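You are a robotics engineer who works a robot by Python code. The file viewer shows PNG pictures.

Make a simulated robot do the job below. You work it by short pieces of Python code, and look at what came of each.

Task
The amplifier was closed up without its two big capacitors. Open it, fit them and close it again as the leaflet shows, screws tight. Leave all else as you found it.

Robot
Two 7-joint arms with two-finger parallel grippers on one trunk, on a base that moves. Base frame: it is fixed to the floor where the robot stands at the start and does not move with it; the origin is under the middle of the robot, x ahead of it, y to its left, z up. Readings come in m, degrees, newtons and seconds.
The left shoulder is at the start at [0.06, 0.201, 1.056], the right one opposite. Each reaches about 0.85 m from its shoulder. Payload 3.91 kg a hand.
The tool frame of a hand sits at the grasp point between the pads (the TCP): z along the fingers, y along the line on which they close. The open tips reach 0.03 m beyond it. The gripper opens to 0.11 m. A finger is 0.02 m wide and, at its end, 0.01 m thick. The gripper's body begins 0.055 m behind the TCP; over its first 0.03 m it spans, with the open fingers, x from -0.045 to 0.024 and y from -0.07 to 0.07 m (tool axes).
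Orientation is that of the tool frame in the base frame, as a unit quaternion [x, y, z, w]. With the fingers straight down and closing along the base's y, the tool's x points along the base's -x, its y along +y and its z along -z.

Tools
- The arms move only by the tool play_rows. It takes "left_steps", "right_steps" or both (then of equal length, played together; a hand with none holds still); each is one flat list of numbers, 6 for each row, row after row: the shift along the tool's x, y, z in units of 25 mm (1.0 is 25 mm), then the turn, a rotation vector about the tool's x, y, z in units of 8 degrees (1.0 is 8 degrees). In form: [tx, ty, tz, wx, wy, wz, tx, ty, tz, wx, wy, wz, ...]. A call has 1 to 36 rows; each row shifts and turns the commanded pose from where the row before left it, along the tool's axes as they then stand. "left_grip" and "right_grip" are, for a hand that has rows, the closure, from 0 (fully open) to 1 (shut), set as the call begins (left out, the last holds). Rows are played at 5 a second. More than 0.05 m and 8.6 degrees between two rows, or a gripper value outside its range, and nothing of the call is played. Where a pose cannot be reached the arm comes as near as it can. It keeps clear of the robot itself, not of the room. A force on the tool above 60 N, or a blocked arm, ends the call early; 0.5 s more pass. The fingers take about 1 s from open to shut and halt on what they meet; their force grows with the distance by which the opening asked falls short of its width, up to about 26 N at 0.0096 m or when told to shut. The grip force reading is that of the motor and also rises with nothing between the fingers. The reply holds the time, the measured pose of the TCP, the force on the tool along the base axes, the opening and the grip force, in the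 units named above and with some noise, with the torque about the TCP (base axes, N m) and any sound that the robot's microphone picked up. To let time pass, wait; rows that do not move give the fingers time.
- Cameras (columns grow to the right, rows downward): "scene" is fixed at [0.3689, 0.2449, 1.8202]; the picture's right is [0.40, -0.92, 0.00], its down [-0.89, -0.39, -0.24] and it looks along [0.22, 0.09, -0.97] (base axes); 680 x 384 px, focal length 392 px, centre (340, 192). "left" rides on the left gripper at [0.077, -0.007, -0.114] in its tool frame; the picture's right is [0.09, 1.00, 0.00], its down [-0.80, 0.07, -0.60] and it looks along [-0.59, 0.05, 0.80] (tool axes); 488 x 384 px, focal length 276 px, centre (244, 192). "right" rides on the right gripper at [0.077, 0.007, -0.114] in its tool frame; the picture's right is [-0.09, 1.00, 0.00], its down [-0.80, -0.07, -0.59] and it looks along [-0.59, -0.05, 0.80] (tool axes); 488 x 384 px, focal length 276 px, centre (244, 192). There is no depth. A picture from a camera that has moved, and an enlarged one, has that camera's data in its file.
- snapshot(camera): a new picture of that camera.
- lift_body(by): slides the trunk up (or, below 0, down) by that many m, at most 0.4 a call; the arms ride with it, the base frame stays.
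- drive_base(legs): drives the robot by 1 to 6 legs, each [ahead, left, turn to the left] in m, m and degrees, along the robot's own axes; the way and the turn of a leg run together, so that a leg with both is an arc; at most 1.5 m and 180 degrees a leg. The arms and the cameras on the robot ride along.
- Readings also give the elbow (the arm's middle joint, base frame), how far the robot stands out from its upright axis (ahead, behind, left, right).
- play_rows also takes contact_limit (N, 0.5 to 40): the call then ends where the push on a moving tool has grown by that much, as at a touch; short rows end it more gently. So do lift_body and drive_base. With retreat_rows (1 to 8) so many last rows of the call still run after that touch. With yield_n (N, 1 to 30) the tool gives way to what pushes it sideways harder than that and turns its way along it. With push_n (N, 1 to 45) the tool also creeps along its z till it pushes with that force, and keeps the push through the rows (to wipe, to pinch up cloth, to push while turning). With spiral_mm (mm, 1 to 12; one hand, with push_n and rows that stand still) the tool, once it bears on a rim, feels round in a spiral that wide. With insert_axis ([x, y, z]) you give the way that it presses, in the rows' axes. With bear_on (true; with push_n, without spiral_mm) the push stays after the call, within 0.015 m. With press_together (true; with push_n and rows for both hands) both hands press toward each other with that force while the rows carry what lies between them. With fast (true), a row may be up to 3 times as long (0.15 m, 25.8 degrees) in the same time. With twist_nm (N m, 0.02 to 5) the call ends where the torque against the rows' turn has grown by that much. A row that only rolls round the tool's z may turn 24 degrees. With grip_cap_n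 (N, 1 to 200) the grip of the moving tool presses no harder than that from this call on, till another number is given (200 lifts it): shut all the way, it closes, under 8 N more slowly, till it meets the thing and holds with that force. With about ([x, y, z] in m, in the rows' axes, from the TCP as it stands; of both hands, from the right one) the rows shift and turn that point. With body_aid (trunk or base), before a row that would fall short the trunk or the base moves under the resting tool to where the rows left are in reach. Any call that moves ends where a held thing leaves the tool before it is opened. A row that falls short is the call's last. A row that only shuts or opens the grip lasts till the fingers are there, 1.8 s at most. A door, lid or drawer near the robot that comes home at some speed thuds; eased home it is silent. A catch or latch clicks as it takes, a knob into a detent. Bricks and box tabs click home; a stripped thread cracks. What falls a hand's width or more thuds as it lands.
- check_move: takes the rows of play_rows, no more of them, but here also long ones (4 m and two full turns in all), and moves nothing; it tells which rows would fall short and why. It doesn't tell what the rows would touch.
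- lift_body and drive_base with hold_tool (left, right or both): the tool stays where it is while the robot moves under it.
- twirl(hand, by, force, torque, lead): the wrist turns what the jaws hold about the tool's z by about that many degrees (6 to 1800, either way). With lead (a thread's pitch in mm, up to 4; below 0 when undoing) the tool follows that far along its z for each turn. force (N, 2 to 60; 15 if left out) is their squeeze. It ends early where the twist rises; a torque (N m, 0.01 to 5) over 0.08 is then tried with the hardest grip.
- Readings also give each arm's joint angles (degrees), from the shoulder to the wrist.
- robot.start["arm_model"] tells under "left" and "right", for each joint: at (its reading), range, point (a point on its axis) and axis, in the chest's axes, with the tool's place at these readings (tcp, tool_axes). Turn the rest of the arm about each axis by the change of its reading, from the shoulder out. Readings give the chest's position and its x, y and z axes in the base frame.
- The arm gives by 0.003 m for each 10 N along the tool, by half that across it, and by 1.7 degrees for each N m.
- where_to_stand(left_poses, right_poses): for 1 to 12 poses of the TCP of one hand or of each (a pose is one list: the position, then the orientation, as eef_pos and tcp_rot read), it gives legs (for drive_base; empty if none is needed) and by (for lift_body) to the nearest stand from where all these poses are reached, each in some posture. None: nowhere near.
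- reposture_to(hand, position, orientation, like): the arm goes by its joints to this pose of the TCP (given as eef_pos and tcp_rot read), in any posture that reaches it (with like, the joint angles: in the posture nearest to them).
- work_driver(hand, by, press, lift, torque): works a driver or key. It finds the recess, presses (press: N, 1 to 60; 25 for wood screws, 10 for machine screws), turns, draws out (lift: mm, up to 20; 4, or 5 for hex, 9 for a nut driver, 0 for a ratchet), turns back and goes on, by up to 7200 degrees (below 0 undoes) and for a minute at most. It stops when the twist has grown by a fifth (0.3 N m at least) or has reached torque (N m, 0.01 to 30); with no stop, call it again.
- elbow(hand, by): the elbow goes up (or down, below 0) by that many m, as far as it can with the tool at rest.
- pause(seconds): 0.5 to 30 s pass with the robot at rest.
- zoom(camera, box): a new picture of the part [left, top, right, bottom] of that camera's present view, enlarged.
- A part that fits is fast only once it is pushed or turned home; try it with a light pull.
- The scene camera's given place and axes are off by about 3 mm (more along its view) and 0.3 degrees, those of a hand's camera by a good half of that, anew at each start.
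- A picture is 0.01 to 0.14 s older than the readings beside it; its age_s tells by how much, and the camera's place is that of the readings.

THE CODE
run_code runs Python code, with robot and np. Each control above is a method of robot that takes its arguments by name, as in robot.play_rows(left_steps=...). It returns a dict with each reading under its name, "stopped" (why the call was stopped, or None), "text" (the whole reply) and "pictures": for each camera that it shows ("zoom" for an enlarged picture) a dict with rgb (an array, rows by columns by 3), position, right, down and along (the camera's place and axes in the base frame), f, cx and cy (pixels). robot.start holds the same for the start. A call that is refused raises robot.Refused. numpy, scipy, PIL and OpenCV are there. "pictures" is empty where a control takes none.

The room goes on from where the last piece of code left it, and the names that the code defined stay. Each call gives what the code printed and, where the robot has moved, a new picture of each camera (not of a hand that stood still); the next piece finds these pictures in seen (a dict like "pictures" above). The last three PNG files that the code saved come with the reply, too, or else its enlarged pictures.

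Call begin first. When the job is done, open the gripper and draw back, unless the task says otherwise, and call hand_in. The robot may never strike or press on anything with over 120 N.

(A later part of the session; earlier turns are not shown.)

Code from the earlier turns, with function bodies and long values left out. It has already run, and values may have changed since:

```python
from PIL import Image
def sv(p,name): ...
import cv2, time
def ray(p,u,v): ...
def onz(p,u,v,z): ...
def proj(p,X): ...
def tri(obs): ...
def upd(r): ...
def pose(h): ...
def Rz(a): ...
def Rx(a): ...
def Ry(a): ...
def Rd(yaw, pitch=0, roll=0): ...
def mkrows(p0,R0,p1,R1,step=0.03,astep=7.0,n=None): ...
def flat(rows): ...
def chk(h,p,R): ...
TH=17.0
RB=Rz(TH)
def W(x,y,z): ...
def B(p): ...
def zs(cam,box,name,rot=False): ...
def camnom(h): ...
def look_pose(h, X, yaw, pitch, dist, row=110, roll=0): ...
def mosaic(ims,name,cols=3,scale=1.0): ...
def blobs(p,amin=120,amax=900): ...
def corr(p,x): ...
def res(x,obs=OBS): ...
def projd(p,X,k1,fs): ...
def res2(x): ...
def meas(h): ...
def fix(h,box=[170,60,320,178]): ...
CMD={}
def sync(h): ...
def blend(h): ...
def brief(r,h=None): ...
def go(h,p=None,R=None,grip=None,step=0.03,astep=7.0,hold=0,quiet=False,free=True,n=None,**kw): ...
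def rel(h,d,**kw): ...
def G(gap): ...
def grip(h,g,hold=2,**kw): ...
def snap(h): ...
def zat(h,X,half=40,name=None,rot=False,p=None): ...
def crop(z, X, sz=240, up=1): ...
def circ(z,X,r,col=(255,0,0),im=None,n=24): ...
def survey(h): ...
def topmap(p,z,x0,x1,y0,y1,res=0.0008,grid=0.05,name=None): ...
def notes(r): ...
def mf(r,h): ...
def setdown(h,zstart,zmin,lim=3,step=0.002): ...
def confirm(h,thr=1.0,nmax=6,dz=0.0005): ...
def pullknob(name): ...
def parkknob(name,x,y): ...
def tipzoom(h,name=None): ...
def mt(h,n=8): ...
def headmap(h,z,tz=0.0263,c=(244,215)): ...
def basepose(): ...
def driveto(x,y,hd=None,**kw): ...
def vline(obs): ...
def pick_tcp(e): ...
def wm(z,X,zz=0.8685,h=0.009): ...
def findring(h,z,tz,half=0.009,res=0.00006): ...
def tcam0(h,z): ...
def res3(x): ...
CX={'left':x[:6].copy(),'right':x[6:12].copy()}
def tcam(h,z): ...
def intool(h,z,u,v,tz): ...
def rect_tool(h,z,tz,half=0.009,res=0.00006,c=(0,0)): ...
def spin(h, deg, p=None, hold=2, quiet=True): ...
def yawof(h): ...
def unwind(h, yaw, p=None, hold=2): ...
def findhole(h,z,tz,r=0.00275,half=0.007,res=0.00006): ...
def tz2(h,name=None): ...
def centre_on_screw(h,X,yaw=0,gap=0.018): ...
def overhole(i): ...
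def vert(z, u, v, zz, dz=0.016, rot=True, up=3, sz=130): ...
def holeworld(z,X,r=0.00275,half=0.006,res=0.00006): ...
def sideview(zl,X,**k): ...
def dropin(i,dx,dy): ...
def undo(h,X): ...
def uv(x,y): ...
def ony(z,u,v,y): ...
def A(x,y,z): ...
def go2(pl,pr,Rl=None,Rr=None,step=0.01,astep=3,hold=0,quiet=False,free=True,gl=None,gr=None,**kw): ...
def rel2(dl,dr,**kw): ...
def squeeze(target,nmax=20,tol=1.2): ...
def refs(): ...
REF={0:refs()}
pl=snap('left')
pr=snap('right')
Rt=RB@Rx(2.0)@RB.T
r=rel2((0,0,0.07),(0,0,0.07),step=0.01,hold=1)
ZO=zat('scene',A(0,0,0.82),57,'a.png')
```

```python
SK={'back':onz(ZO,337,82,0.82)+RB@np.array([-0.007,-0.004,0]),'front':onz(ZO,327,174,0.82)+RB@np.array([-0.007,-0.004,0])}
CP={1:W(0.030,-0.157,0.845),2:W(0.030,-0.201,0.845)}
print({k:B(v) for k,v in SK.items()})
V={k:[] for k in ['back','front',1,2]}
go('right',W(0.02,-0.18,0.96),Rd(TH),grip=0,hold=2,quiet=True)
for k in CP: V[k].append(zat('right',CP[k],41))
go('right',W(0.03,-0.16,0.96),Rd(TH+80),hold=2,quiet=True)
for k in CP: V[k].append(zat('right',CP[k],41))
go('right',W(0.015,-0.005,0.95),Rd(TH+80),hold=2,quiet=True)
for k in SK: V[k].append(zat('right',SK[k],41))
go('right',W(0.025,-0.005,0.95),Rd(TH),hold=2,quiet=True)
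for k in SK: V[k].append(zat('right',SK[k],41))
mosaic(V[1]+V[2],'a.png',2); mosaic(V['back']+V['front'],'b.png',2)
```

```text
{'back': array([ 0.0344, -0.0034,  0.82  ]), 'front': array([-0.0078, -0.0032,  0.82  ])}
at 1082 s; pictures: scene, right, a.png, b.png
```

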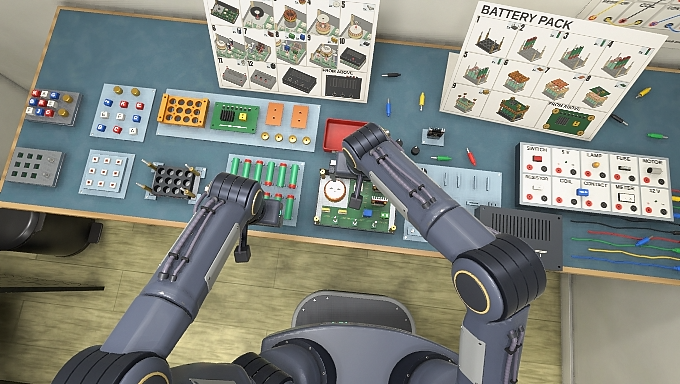

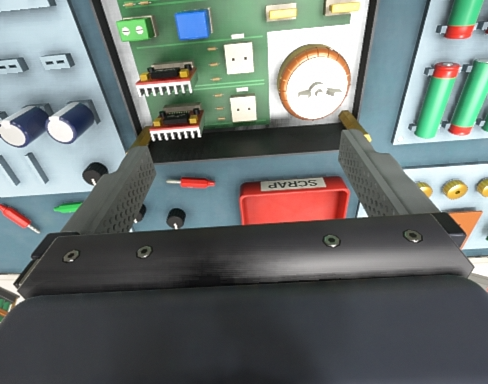

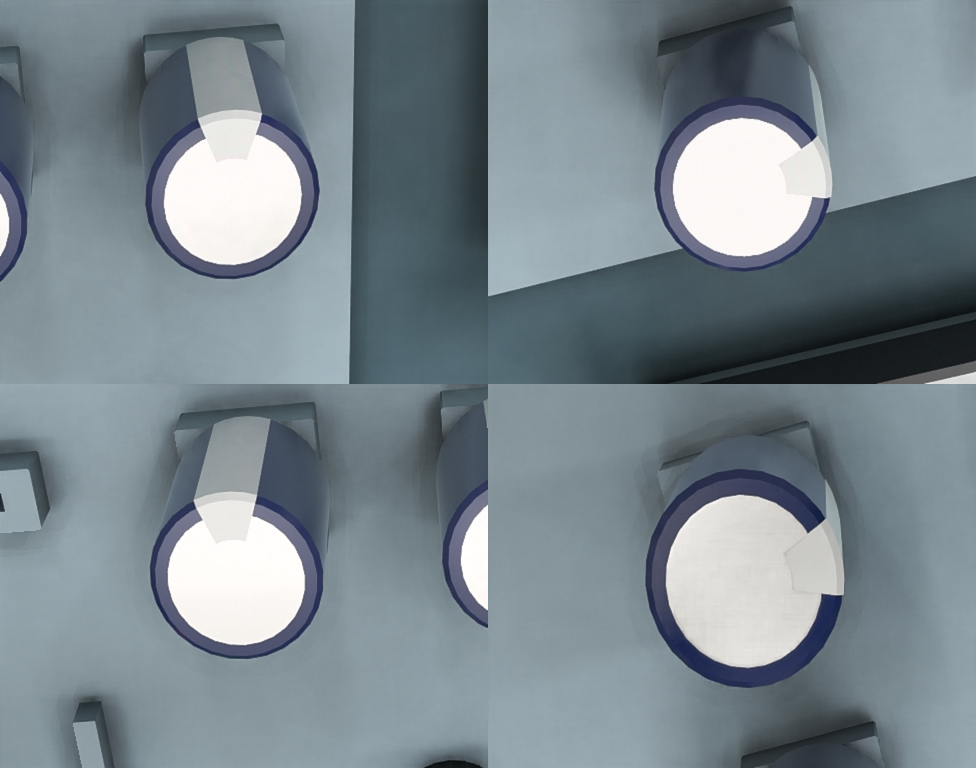

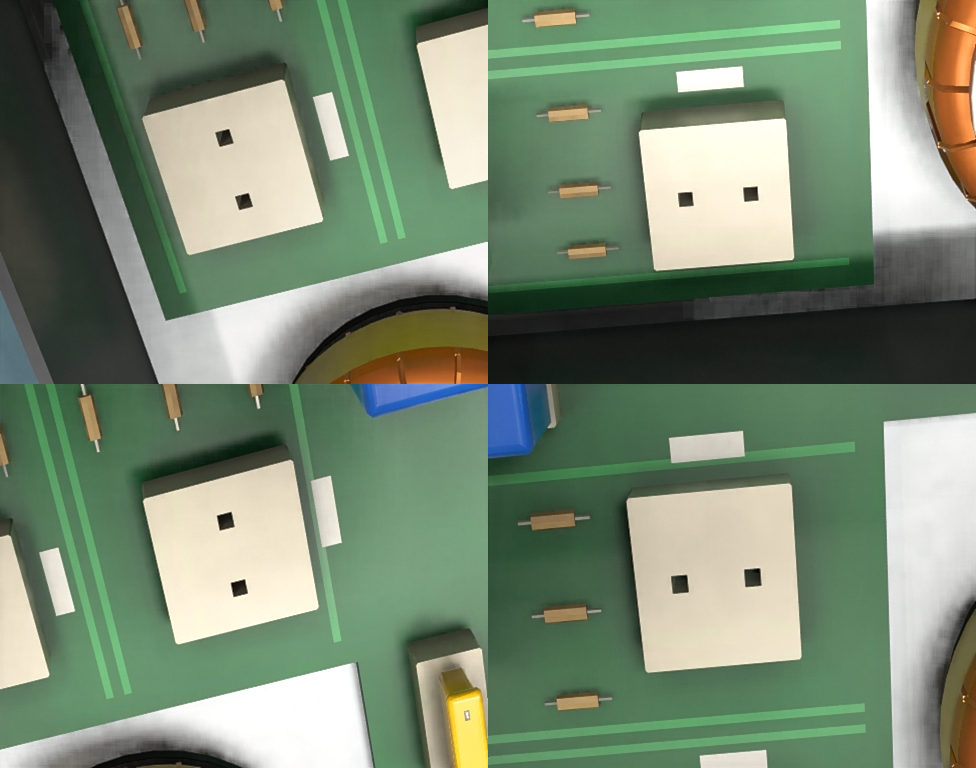

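```python
X,e=tri([(V[1][0],233,198),(V[1][1],255,187)]); CP[1]=X; print('cap1',B(X)*1000,e)
X,e=tri([(V[2][0],237,194),(V[2][1],256,197)]); CP[2]=X; print('cap2',B(X)*1000,e)
print('dia',np.linalg.norm(onz(V[1][0],146,198,CP[1][2]-0.001)-onz(V[1][0],319,192,CP[1][2]-0.001)))
print('holder',B(onz(V[1][0],144,52,0.815)),B(onz(V[1][0],284,41,0.815)))
HL={}
for k,a,b in [('back',[(224,137.5),(244,201)],[(198,199),(263,194)]),('front',[(226,137),(239,204)],[(192,200),(265,193.5)])]:
    Xs=[tri([(V[k][0],*a[i]),(V[k][1],*b[i])]) for i in range(2)]; HL[k]=np.array([x for x,e in Xs]); SK[k]=HL[k].mean(0)
    print(k,[B(x)*1000 for x,e in Xs],[e for x,e in Xs],B(SK[k])*1000)
print('hole size',np.linalg.norm(onz(V['front'][1],183,200,SK['front'][2])-onz(V['front'][1],200.5,199,SK['front'][2])))
z=V['back'][1]; a=B(onz(z,152,129,SK['back'][2])); b=B(onz(z,298,119,SK['back'][2])); print(a,b,np.degrees(np.arctan2(-(b-a)[0],(b-a)[1])))
pr=snap('right')
for nm,u,v in [('card back L',203,131),('card front L',193,88)]: print(nm,B(onz(pr,u,v,0.85)))
for nm,u,v in [('toroid R',278,83)]: print(nm,B(onz(pr,u,v,0.83)))
print('rear wall',B(onz(pr,240,157,0.862)))
```

```text
cap1 [  28.1743 -159.0921  850.8417] [array([-0.6, -0.6]), array([-0.4,  0.8])]
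cap2 [  27.845  -200.9386  850.6752] [array([-0.1, -0.1]), array([-0. ,  0.1])]
dia 0.02475332423279761
holder [ 0.0174 -0.1699  0.815 ] [ 0.0177 -0.148   0.815 ]
back [array([ 35.7847, -10.9619, 816.1766]), array([ 35.8155,  -0.8379, 816.3262])] [[array([-1.3,  1.6]), array([-1.1, -1.7])], [array([-1.5,  1.7]), array([-1.2, -2. ])]] [ 35.8001  -5.8999 816.2514]
front [array([ -6.9607, -10.6661, 816.724 ]), array([ -6.8066,  -0.4878, 816.5014])] [[array([-1.4,  1.5]), array([-1.2, -1.8])], [array([-1.2,  1.3]), array([-1. , -1.7])]] [ -6.8836  -5.5769 816.6127]
hole size 0.0024371604950306726
[ 0.0246 -0.0167  0.8163] [0.0251 0.0055 0.8163] -1.292306234864343
card back L [ 0.0393 -0.0402  0.85  ]
card front L [ 0.0041 -0.0415  0.85  ]
toroid R [0.0118 0.0247 0.83  ]
rear wall [ 0.0599 -0.0111  0.862 ]
at 1082 s; pictures: none, as the robot has not moved
```

```python
RC=Rd(TH-0.6)
go('right',[CP[1][0],CP[1][1],0.94],RC,grip=G(0.033),hold=3,quiet=True)
go('right',[CP[1][0],CP[1][1],0.895],RC,hold=2)
go('left',W(-0.125,0.075,0.925),Rd(TH-40,38),hold=2)
def finddisc(h,z,tz,r=0.0098,half=0.016,res=0.0001):
    im,xs=rect_tool(h,z,tz,half,res); g=cv2.cvtColor(im,cv2.COLOR_RGB2GRAY).astype(np.float32)
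    gx=cv2.Sobel(cv2.GaussianBlur(g,(0,0),1.2),cv2.CV_32F,1,0); gy=cv2.Sobel(cv2.GaussianBlur(g,(0,0),1.2),cv2.CV_32F,0,1)
    m=np.hypot(gx,gy); s_=-1/(m+60); gx*=s_; gy*=s_; best=None
    for rad in np.linspace(0.94,1.06,13)*r:
        n=int(rad/res)+4; yy,xx=np.mgrid[-n:n+1,-n:n+1]; rr=np.hypot(xx,yy)+1e-9
        w=np.exp(-0.5*((rr-rad/res)/1.0)**2); w/=w.sum()
        sc_=cv2.filter2D(gx,-1,(w*xx/rr).astype(np.float32),borderType=0)+cv2.filter2D(gy,-1,(w*yy/rr).astype(np.float32),borderType=0)
        i,j=np.unravel_index(sc_.argmax(),sc_.shape)
        if best is None or sc_.max()>best[0]: best=(sc_.max(),i,j,rad)
    sco,i,j,rad=best; im=im.copy(); cv2.circle(im,(int(j),int(i)),int(rad/res),(255,0,0),1); cv2.drawMarker(im,(len(xs)//2,len(xs)//2),(0,200,200),0,12,1)
    return np.array([xs[i],xs[j]]),(round(float(sco),2),round(float(rad)*1000,2)),im
def tz3(h): return corr(robot.zoom(camera=h,box=[184,100,304,195])['pictures']['zoom'],CX[h])
z=tz3('right'); e,sco,im=finddisc('right',z,0.895-0.852); print(e*1000,sco)
mosaic([z,im],'a.png',2)
```

```text
right B [  28.3 -158.6  896.1] z [ 0.     0.002 -1.   ] yaw -0.8 F [-0.1 -0.1  0.4] T [-0.02  0.02 -0.02] gap 0.033 gf 0.0 t 1085.0 
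left B [-125.4   76.7  925.7] z [ 0.477 -0.396 -0.784] yaw -39.8 F [ 0.  -0.6  0.6] T [0.   0.   0.02] gap 0.0699 gf 0.0 t 1087.3 
[1.4 0.1] (0.68, 9.7)
at 1087 s; pictures: scene, right, left, a.png
```

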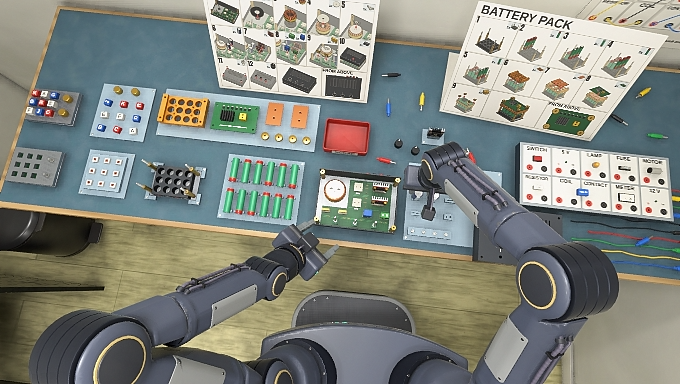

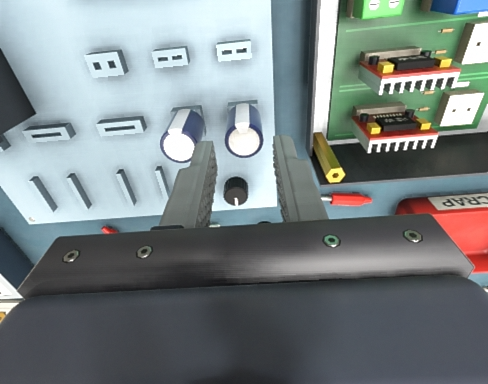

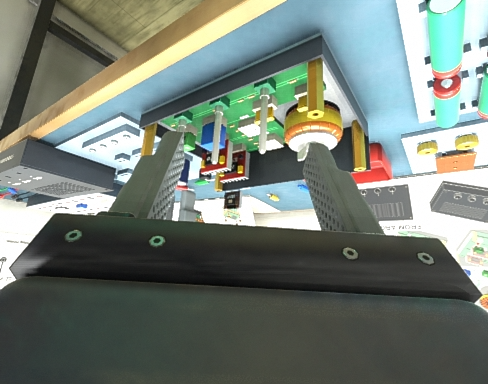

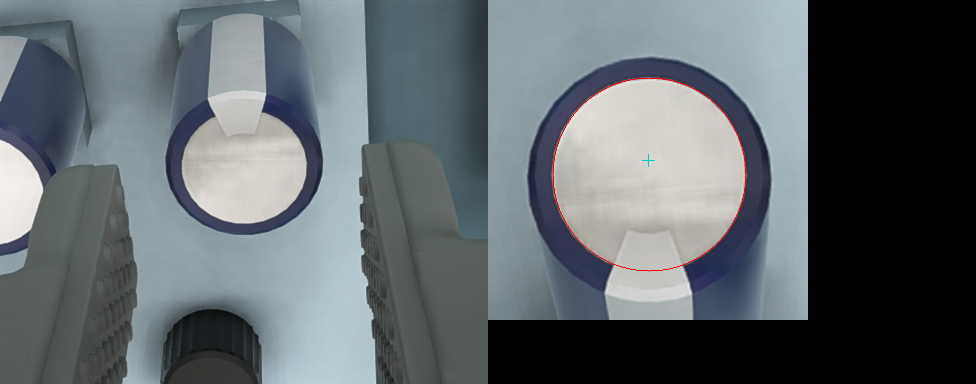

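```python
go('left',grip=0,hold=1,quiet=True)
go('right',np.array([CP[1][0],CP[1][1],0.866])+RB@np.array([-0.0003,0,0]),RC,step=0.005,hold=2,contact_limit=4)
z=tz3('right'); e,sco,im=finddisc('right',z,0.866-0.851); print(e*1000,sco)
r=grip('right',1,hold=4); print(mf(r,'right'))
CG={1:(CMD['right'][0].copy(),pose('right')[0])}
z0=tz3('right')
for i in range(4):
    r=rel('right',(0,0,0.002),step=0.001,hold=3,free=False,quiet=True); print(mf(r,'right'),B(pose('right')[0]))
    if mf(r,'right')[2]<-12: break
z1=tz3('right')
mosaic([im,z0,z1],'a.png',3)
```

```text
right B [  30.5 -159.1  864.9] z [ 0.     0.002 -1.   ] yaw -0.8 F [-0.4  0.1  0. ] T [ 0.01  0.04 -0.01] gap 0.033 gf 0.1 t 1090.8 
[0.1 0.2] (0.66, 9.8)
right B [  30.3 -158.7  865.2] z [-0.002  0.002 -1.   ] yaw -0.8 F [-0.2 -0.3  0.1] T [-0.01 -0.01 -0.01] gap 0.0235 gf 26.2 t 1092.4 
[-0.0771 -0.081   0.05  ]
[ 0.33    0.0873 -0.45  ] [ 0.0273 -0.1576  0.8672]
[ 0.1735  0.0202 -0.24  ] [ 0.0273 -0.1598  0.8686]
[-0.152  -0.4973 -0.46  ] [ 0.0278 -0.1579  0.8722]
[ 0.5608  0.09   -0.57  ] [ 0.0277 -0.1583  0.8737]
at 1097 s; pictures: scene, right, left, a.png
```

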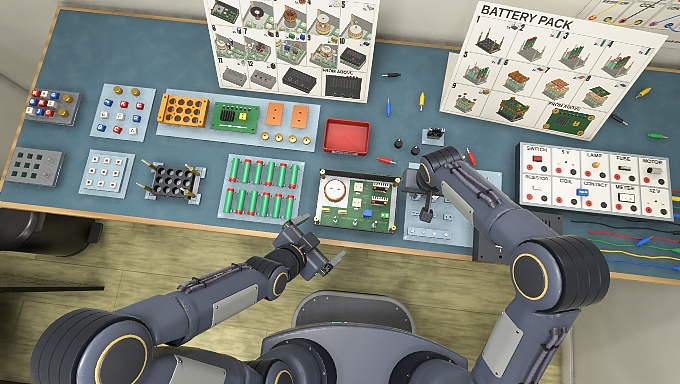

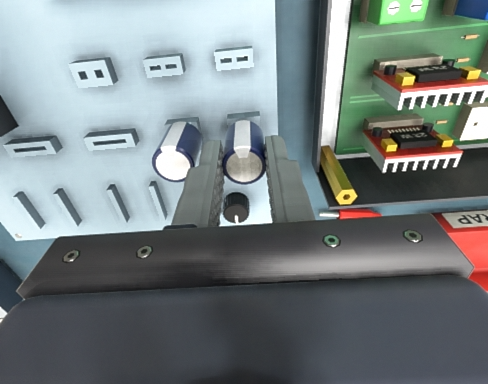

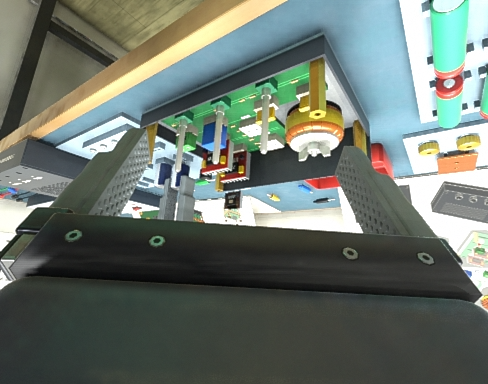

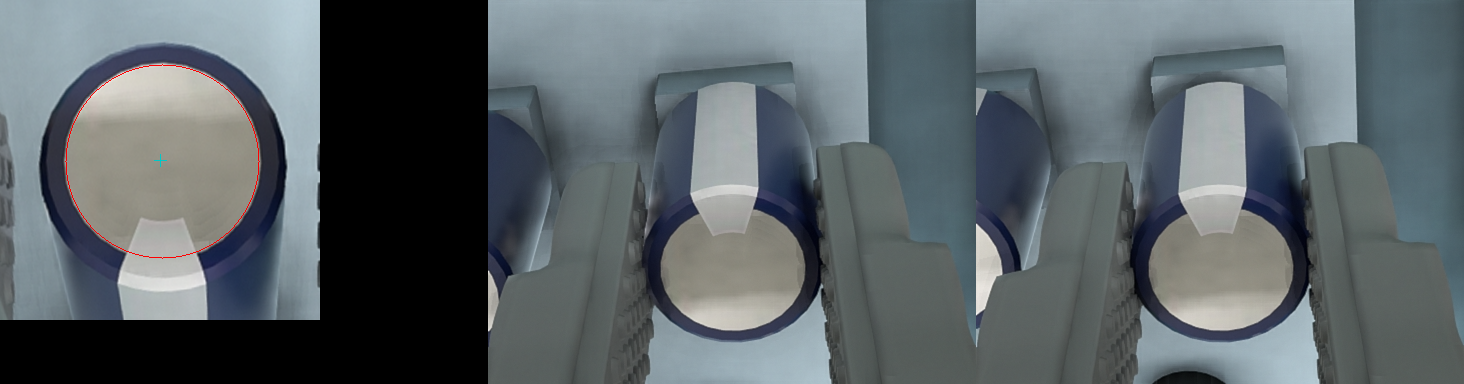

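```python
go('right',CG[1][0]+[0,0,0.045],step=0.006,hold=3,free=False)
def tz4(h): return corr(robot.zoom(camera=h,box=[203,85,285,150])['pictures']['zoom'],CX[h])
zh=tz4('right'); ph=pose('right')[0]
go('right',CG[1][0]+[0,0,0.08],quiet=True)
go('right',[SK['back'][0],SK['back'][1],0.946],hold=2,quiet=True)
zp=zat('left',CMD['right'][0]-[0,0,0.05],41)
go('right',[SK['back'][0],SK['back'][1],0.912],step=0.01,hold=3)
zs_=tz4('right')
zl=zat('left',SK['back']+[0,0,0.022],50)
mosaic([zh,zs_,np.rot90(zp['rgb'],2),np.rot90(zl['rgb'],2)],'a.png',2)
```

```text
right B [  27.3 -158.5  911. ] z [-0.002  0.002 -1.   ] yaw -0.8 F [ 0.2 -1.   0.3] T [-0.02  0.02  0.02] gap 0.0235 gf 26.0 t 1098.9 
right B [ 34.5  -4.9 911.4] z [-0.002  0.    -1.   ] yaw -0.8 F [ 0.1 -0.9 -0.4] T [ 0.01 -0.01 -0.02] gap 0.0235 gf 25.9 t 1102.9
at 1103 s; pictures: scene, right, a.png
```

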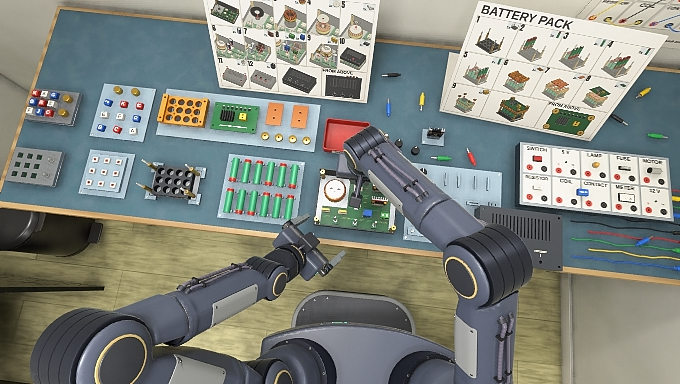

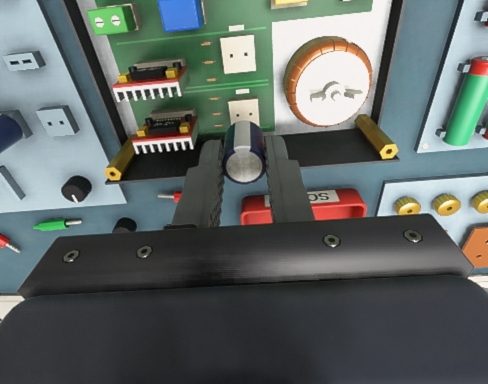

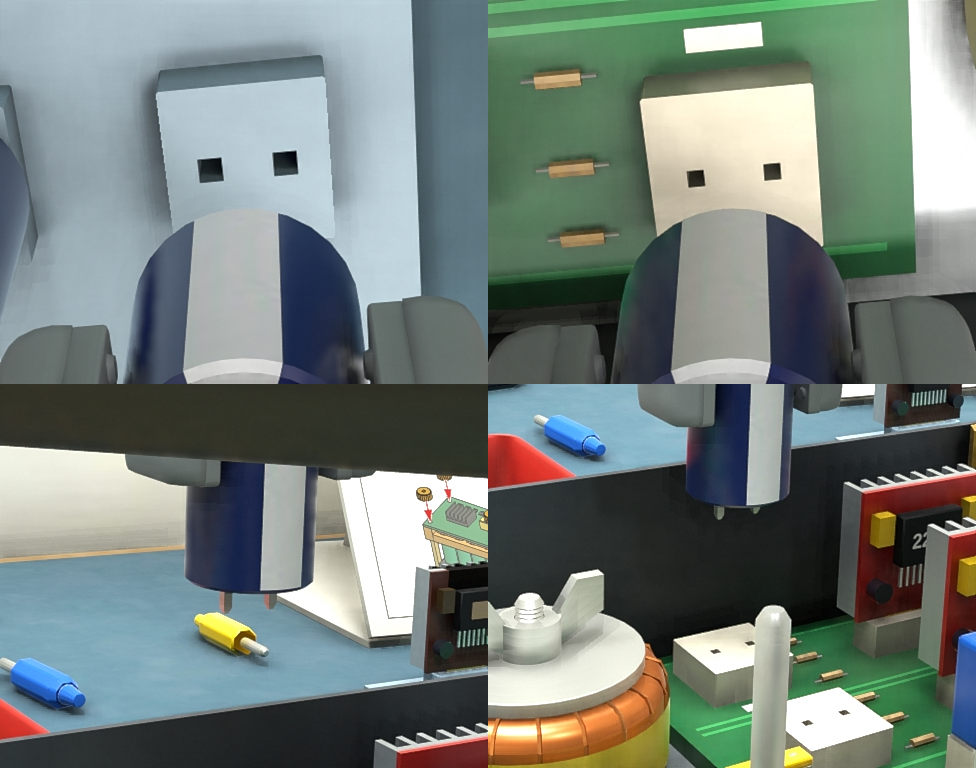

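```python
go('left',W(-0.122,0.115,0.905),Rd(TH-42,42),hold=2)
rel('right',(0.0004,-0.0002,-0.033),step=0.006,hold=3,free=False)
zl=zat('left',SK['back']+[0,0,0.008],41)
q=crop(zl,SK['back']+[0,0,0.006],190,4); Image.fromarray(np.rot90(q['rgb'],2)).save('a.png'); print(B(zl['position']))
```

```text
left B [-121.7  114.9  903.8] z [ 0.502 -0.45  -0.738] yaw -41.9 F [ 0.8  0.4 -0.5] T [0.01 0.01 0.01] gap 0.1098 gf 0.1 t 1104.1 
right B [ 37.4  -6.3 878.8] z [-0.002  0.    -1.   ] yaw -0.8 F [ 0.6 -0.6 -1.4] T [-0.02  0.02  0.01] gap 0.0235 gf 25.9 t 1105.9 
[-0.2264  0.1982  0.9352]
at 1106 s; pictures: scene, right, left, a.png
```

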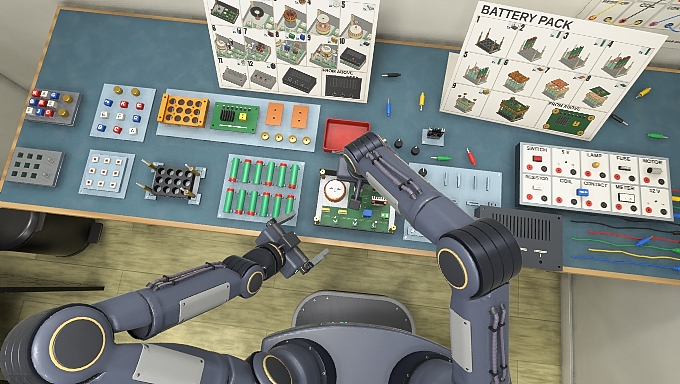

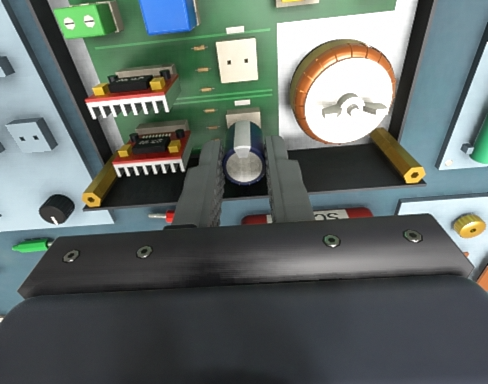

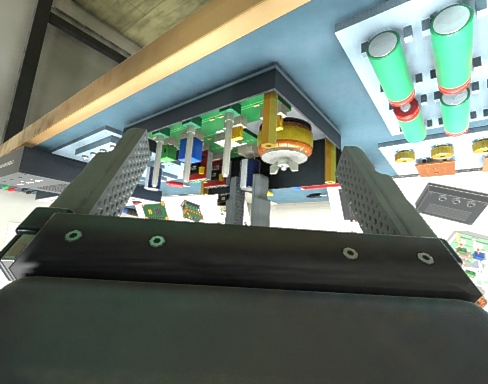

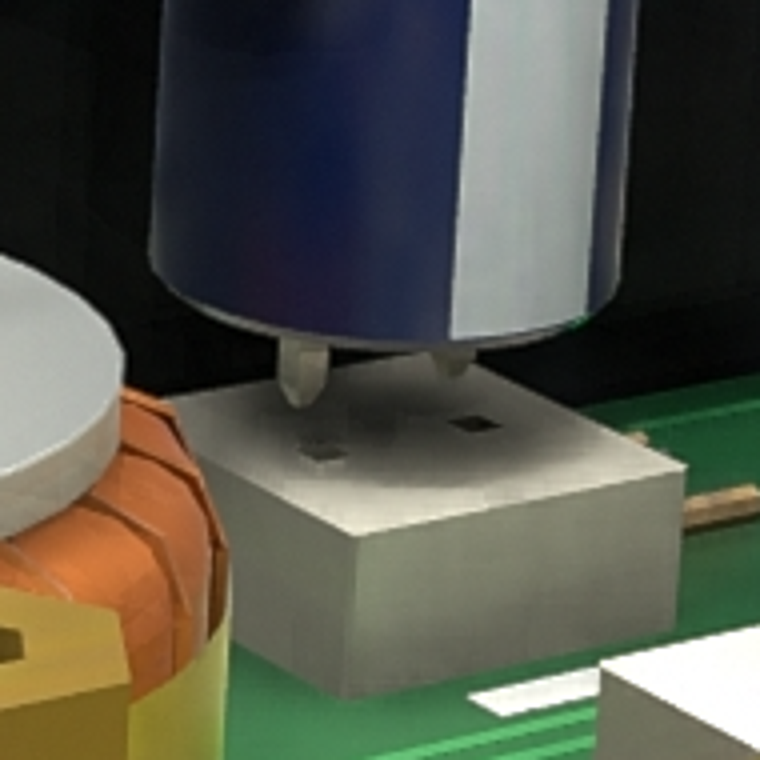

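```python
z=tz4('right'); sv(z,'a.png')
im,xs=rect_tool('right',z,0.0595,0.016,0.00005); im=im.copy()
for s_ in (-0.011,0,0.011):
    j=int((s_+0.016)/0.00005); cv2.line(im,(j,0),(j,im.shape[0]),(255,0,0),1); cv2.line(im,(0,j),(im.shape[1],j),(255,0,0),1)
im0,xs=rect_tool('right',z0,0.051,0.016,0.00005); im0=im0.copy()
for s_ in (-0.011,0,0.011):
    j=int((s_+0.016)/0.00005); cv2.line(im0,(j,0),(j,im.shape[0]),(255,0,0),1); cv2.line(im0,(0,j),(im.shape[1],j),(255,0,0),1)
mosaic([im,im0],'b.png',2)
```

```text
at 1106 s; pictures: a.png, b.png
```

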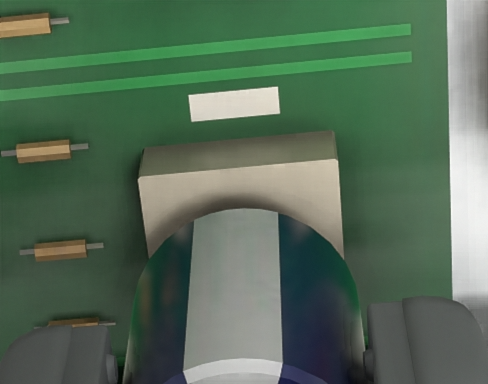

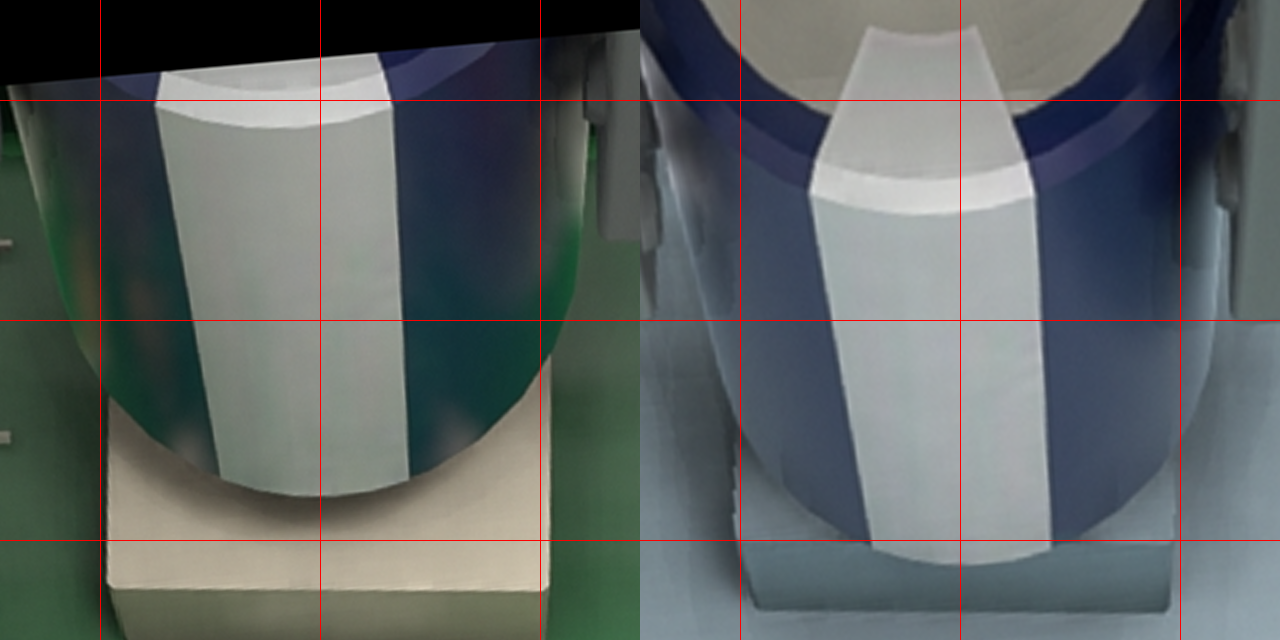

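```python
def capview(k,tz):
    zl=zat('left',SK[k]+[0,0,0.008],41); q=crop(zl,SK[k]+[0,0,0.006],160,4)
    z=tz4('right'); im,xs=rect_tool('right',z,tz,0.016,0.00005); im=im.copy()
    for s_ in (-0.011,0,0.011):
        j=int((s_+0.016)/0.00005); cv2.line(im,(j,0),(j,im.shape[0]),(255,0,0),1); cv2.line(im,(0,j),(im.shape[1],j),(255,0,0),1)
    mosaic([np.rot90(q['rgb'],2),im],'a.png',2)
rel('right',(-0.0023,0.0003,0),hold=3,free=False)
capview('back',0.0595)
```

```text
right B [ 34.3  -5.6 880. ] z [-0.002  0.    -1.   ] yaw -0.8 F [-0.4  0.2 -0.5] T [0.01 0.01 0.02] gap 0.0235 gf 25.8 t 1106.8
at 1107 s; pictures: scene, right, a.png
```

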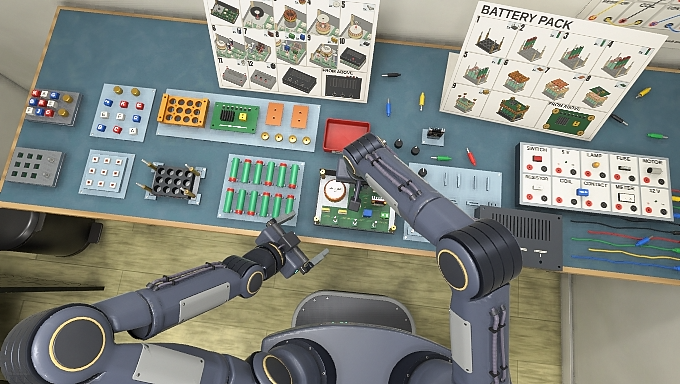

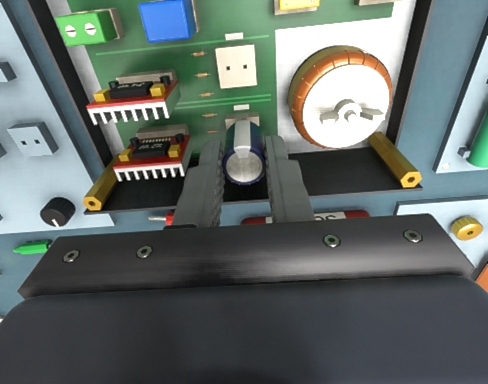

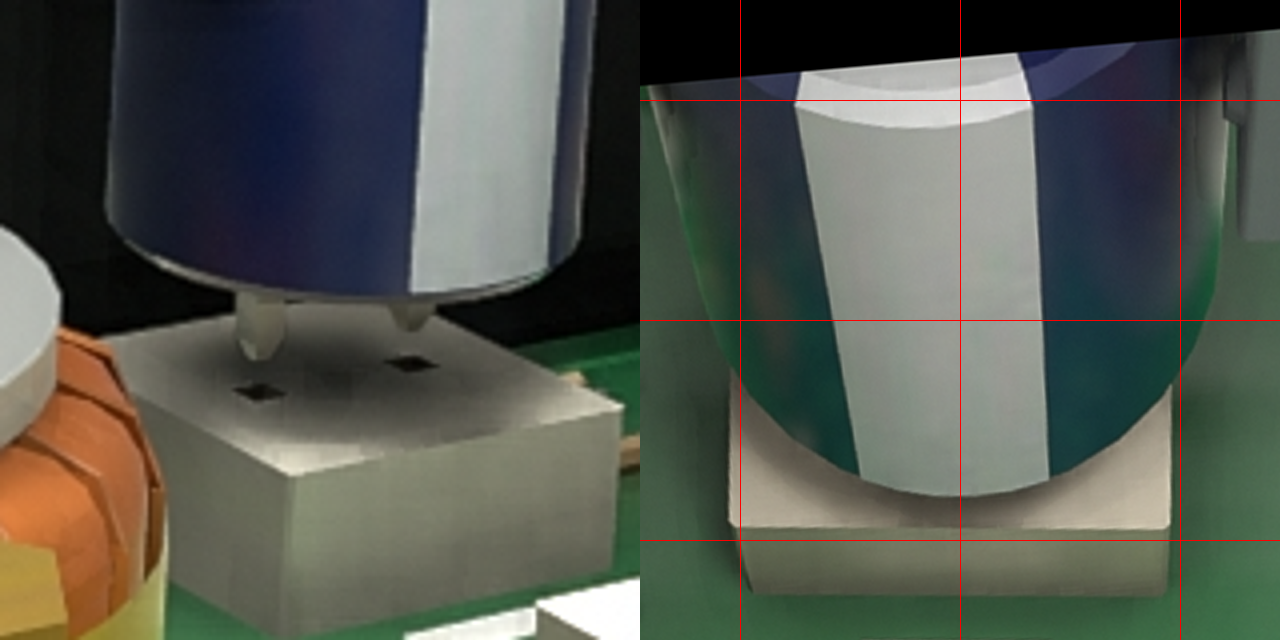

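```python
def pressin(h,fmax=18,nmax=16,first=(0,0),dz=0.001):
    for i in range(nmax):
        d=(first[0],first[1],-dz) if i==0 else (0,0,-dz)
        r=rel(h,d,hold=3,free=False,quiet=True); f=mf(r,h)
        print(np.round(B(CMD[h][0])*1000,1),np.round(B(pose(h)[0])*1000,1),np.round(f,1))
        if f[2]>fmax or r['stopped']: break
    return r
r=pressin('right',fmax=8,first=(0.0003,-0.0003))
capview('back',0.051)
```

```text
[ 34.   -5.9 877.9] [ 34.1  -6.1 879.3] [-0.9 -0.3  0.5]
[ 34.   -5.9 876.9] [ 34.4  -6.  878. ] [-0.9  0.2  0.9]
[ 34.   -5.9 875.9] [ 34.8  -5.  876.8] [-0.7 -0.5  2.4]
[ 34.   -5.9 874.9] [ 33.6  -4.5 877.7] [-0.5 -0.2  4.9]
[ 34.   -5.9 873.9] [ 33.7  -4.4 877.6] [-1.   0.2  6.1]
[ 34.   -5.9 872.9] [ 33.7  -4.4 877.3] [-1.5 -0.4  8. ]
at 1112 s; pictures: scene, right, a.png
```

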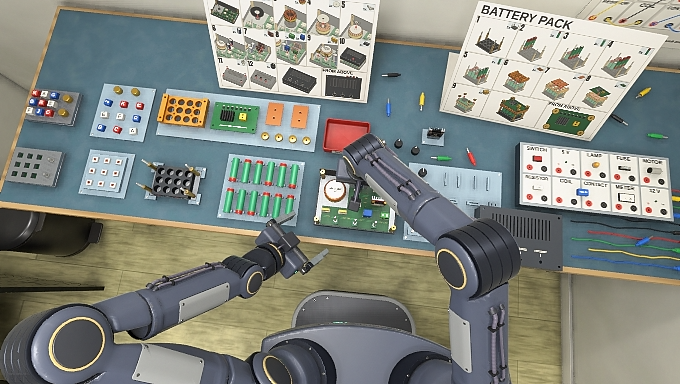

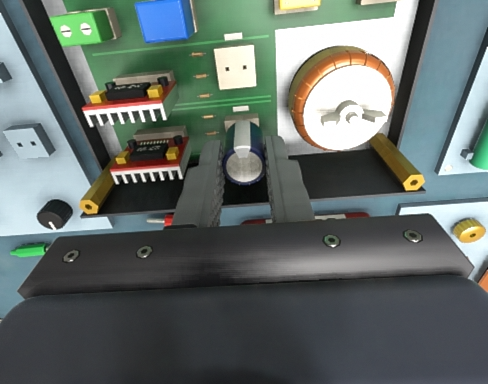

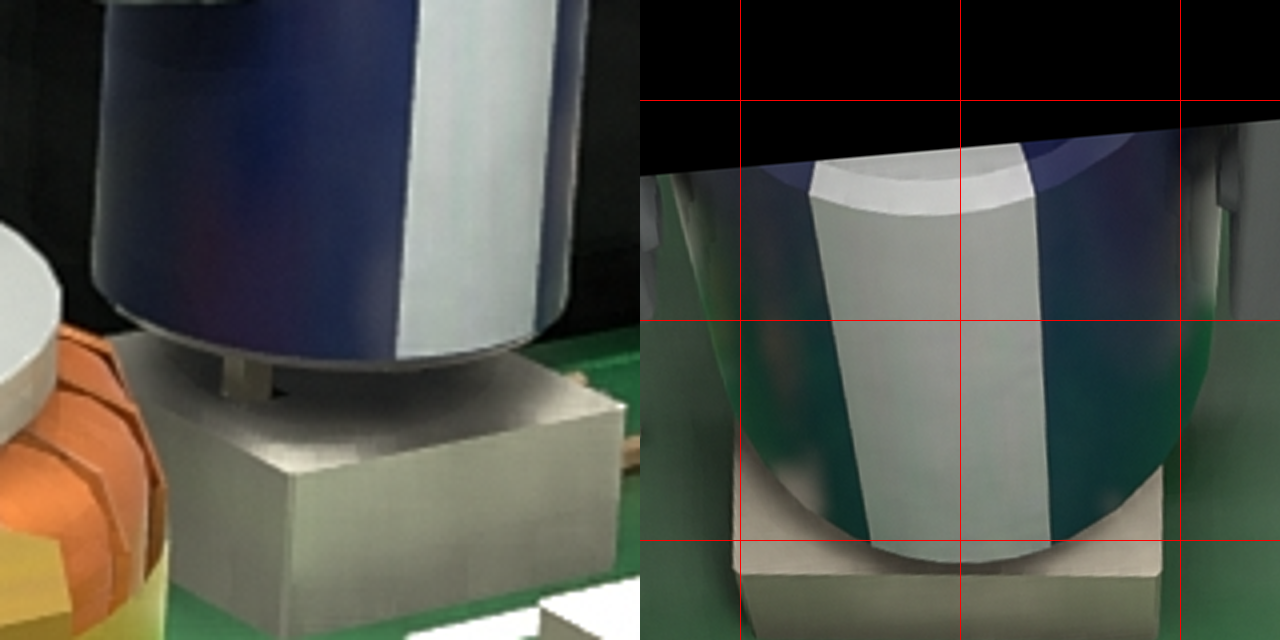

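```python
r=rel('right',(0,0,0.003),hold=3,free=False,quiet=True); print(mf(r,'right'))
r=rel('right',(-0.0002,-0.0008,0),hold=3,free=False,quiet=True); print(mf(r,'right'),B(pose('right')[0]))
r=pressin('right',fmax=8)
capview('back',0.051)
```

```text
[-0.6609  0.3694  1.75  ]
[ 0.2371  0.6386 -0.27  ] [ 0.0337 -0.0046  0.8773]
[ 33.8  -6.7 874.9] [ 33.7  -4.8 877.4] [-0.1  2.3  1.6]
[ 33.8  -6.7 873.9] [ 33.7  -4.7 877.4] [-0.4  1.2  3.7]
[ 33.8  -6.7 872.9] [ 33.5  -4.8 877.3] [0.6 2.2 5.4]
[ 33.8  -6.7 871.9] [ 33.7  -4.9 877.3] [-1.1  2.3  7.7]
[ 33.8  -6.7 870.9] [ 34.6  -4.8 875.8] [-2.2 -0.2 10.2]
at 1119 s; pictures: scene, a.png
```

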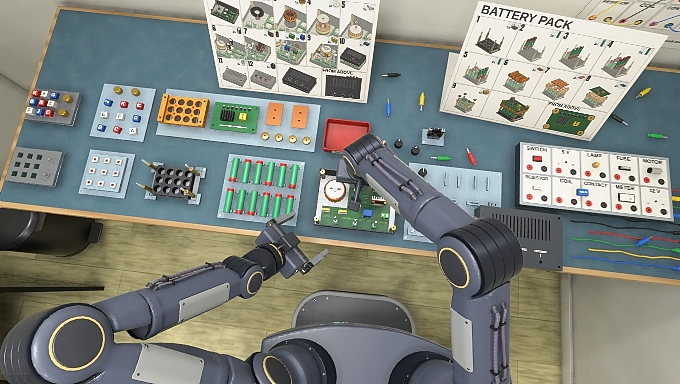

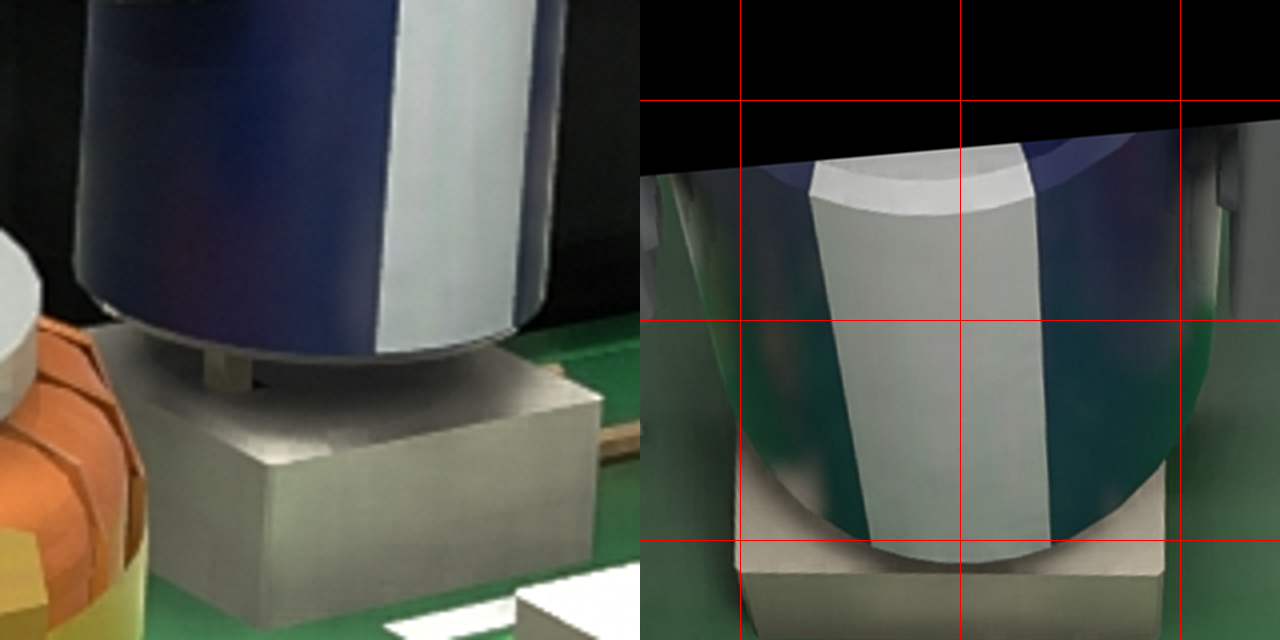

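```python
r=rel('right',(0,0,0.004),hold=3,free=False,quiet=True); print(np.round(mf(r,'right'),1),B(pose('right')[0]))
p0=CMD['right'][0].copy()
for d in [(0,-0.0015),(0,0),(0,0.0015),(0,0),(-0.0015,0),(0,0),(0.0015,0),(0,0)]:
    r=go('right',p0+RB@np.array([*d,0]),hold=5,free=False,quiet=True); print(d,np.round(mf(r,'right'),1),np.round(B(pose('right')[0])*1000,1))
capview('back',0.051)
```

```text
[-0.8  0.9  2.1] [ 0.0345 -0.0048  0.8758]
(0, -0.0015) [-0.   2.5  2. ] [ 34.5  -5.1 875.8]
(0, 0) [2.  1.9 2.1] [ 34.2  -5.  875.8]
(0, 0.0015) [ 0.5 -0.9  2.4] [ 34.4  -4.7 875.8]
(0, 0) [2.4 0.1 2.6] [ 34.2  -4.8 875.8]
(-0.0015, 0) [4.8 0.8 1.7] [ 33.5  -4.9 874.9]
(0, 0) [1.4 2.1 2.2] [ 34.   -5.1 874.9]
(0.0015, 0) [-1.7  0.5  2.8] [ 34.1  -4.6 875.7]
(0, 0) [1.3 2.9 2. ] [ 33.6  -4.8 875.7]
at 1130 s; pictures: scene, a.png
```

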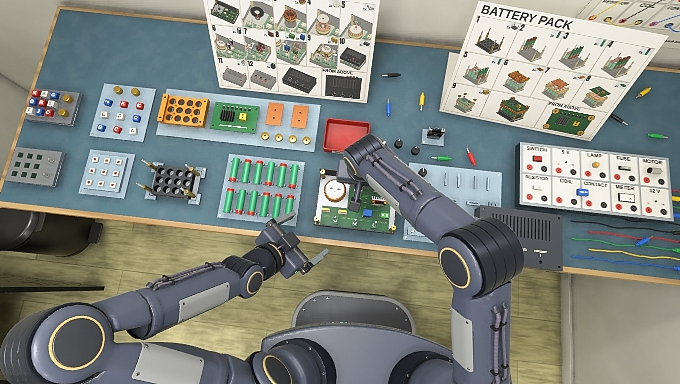

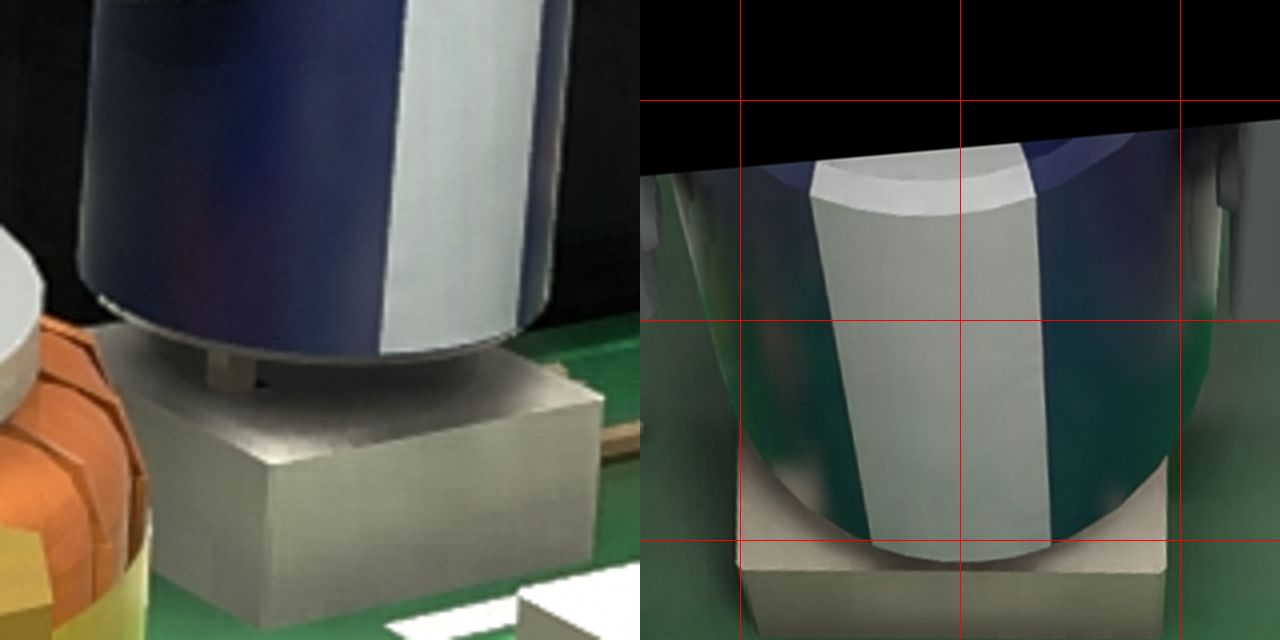

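```python
for i in range(4):
    r=rel('right',(0,0,0.001),hold=3,free=False,quiet=True); print(np.round(mf(r,'right'),1),np.round(B(pose('right')[0])*1000,1))
capview('back',0.0585)
```

```text
[0.7 3.6 0.2] [ 33.7  -4.9 875.7]
[ 1.   3.4 -1.9] [ 33.7  -4.9 875.8]
[ 0.8  0.3 -1. ] [ 33.7  -5.7 876.5]
[-0.2  0.2 -0.5] [ 33.8  -6.1 879.1]
at 1134 s; pictures: scene, right, a.png
```

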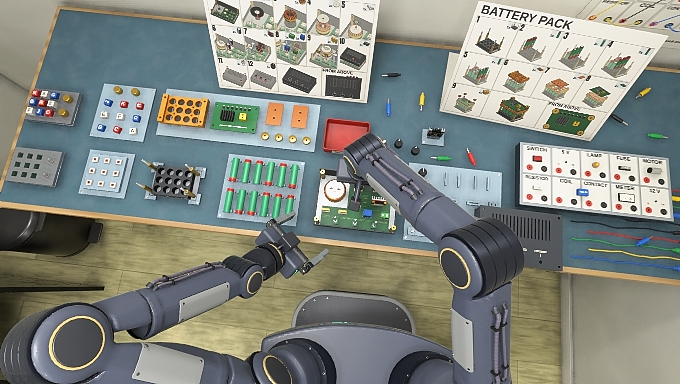

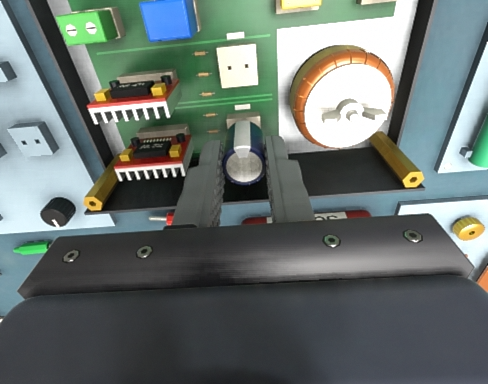

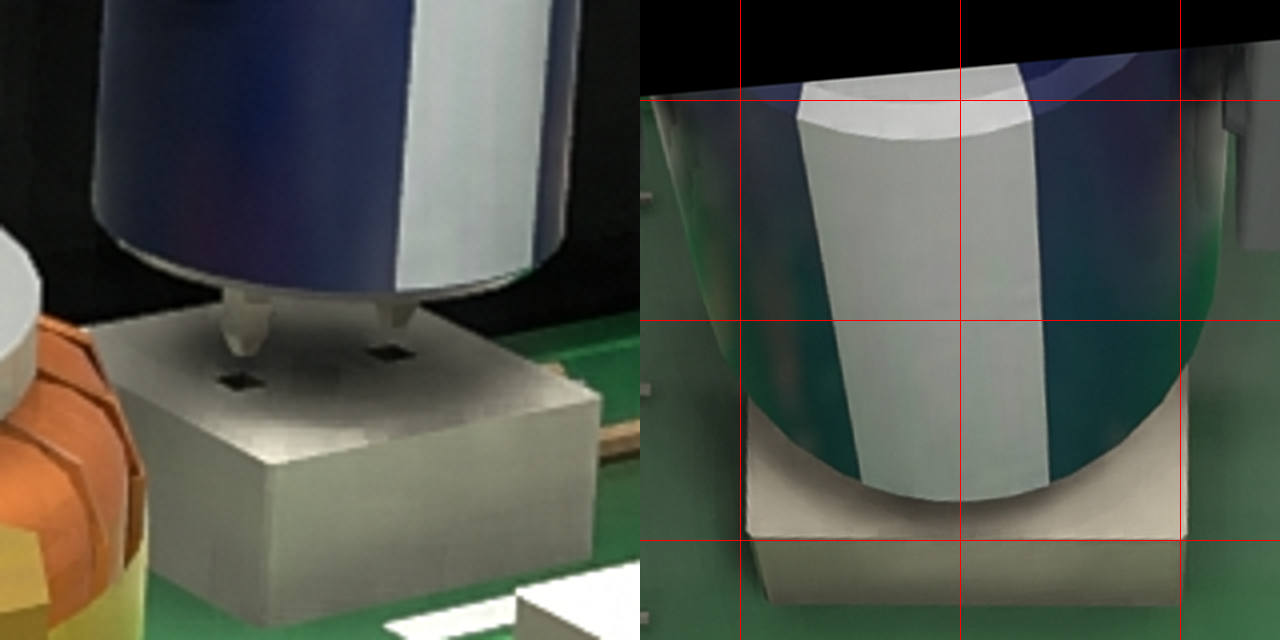

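```python
r=upd(robot.play_rows(right_steps=[0.0]*6*5,push_n=16,spiral_mm=2)); brief(r,'right'); notes(r); sync('right')
capview('back',0.051)
```

```text
right B [ 34.   -5.9 872.8] z [ 0.01   0.011 -1.   ] yaw -0.1 F [-0.1  2.8  6.3] T [ 0.16 -0.07 -0.08] gap 0.0235 gf 26.7 t 1150.5 
   | the right tool went since the first touch: [0.0001, -0.0003, -0.0032]
at 1150 s; pictures: scene, right, a.png
```

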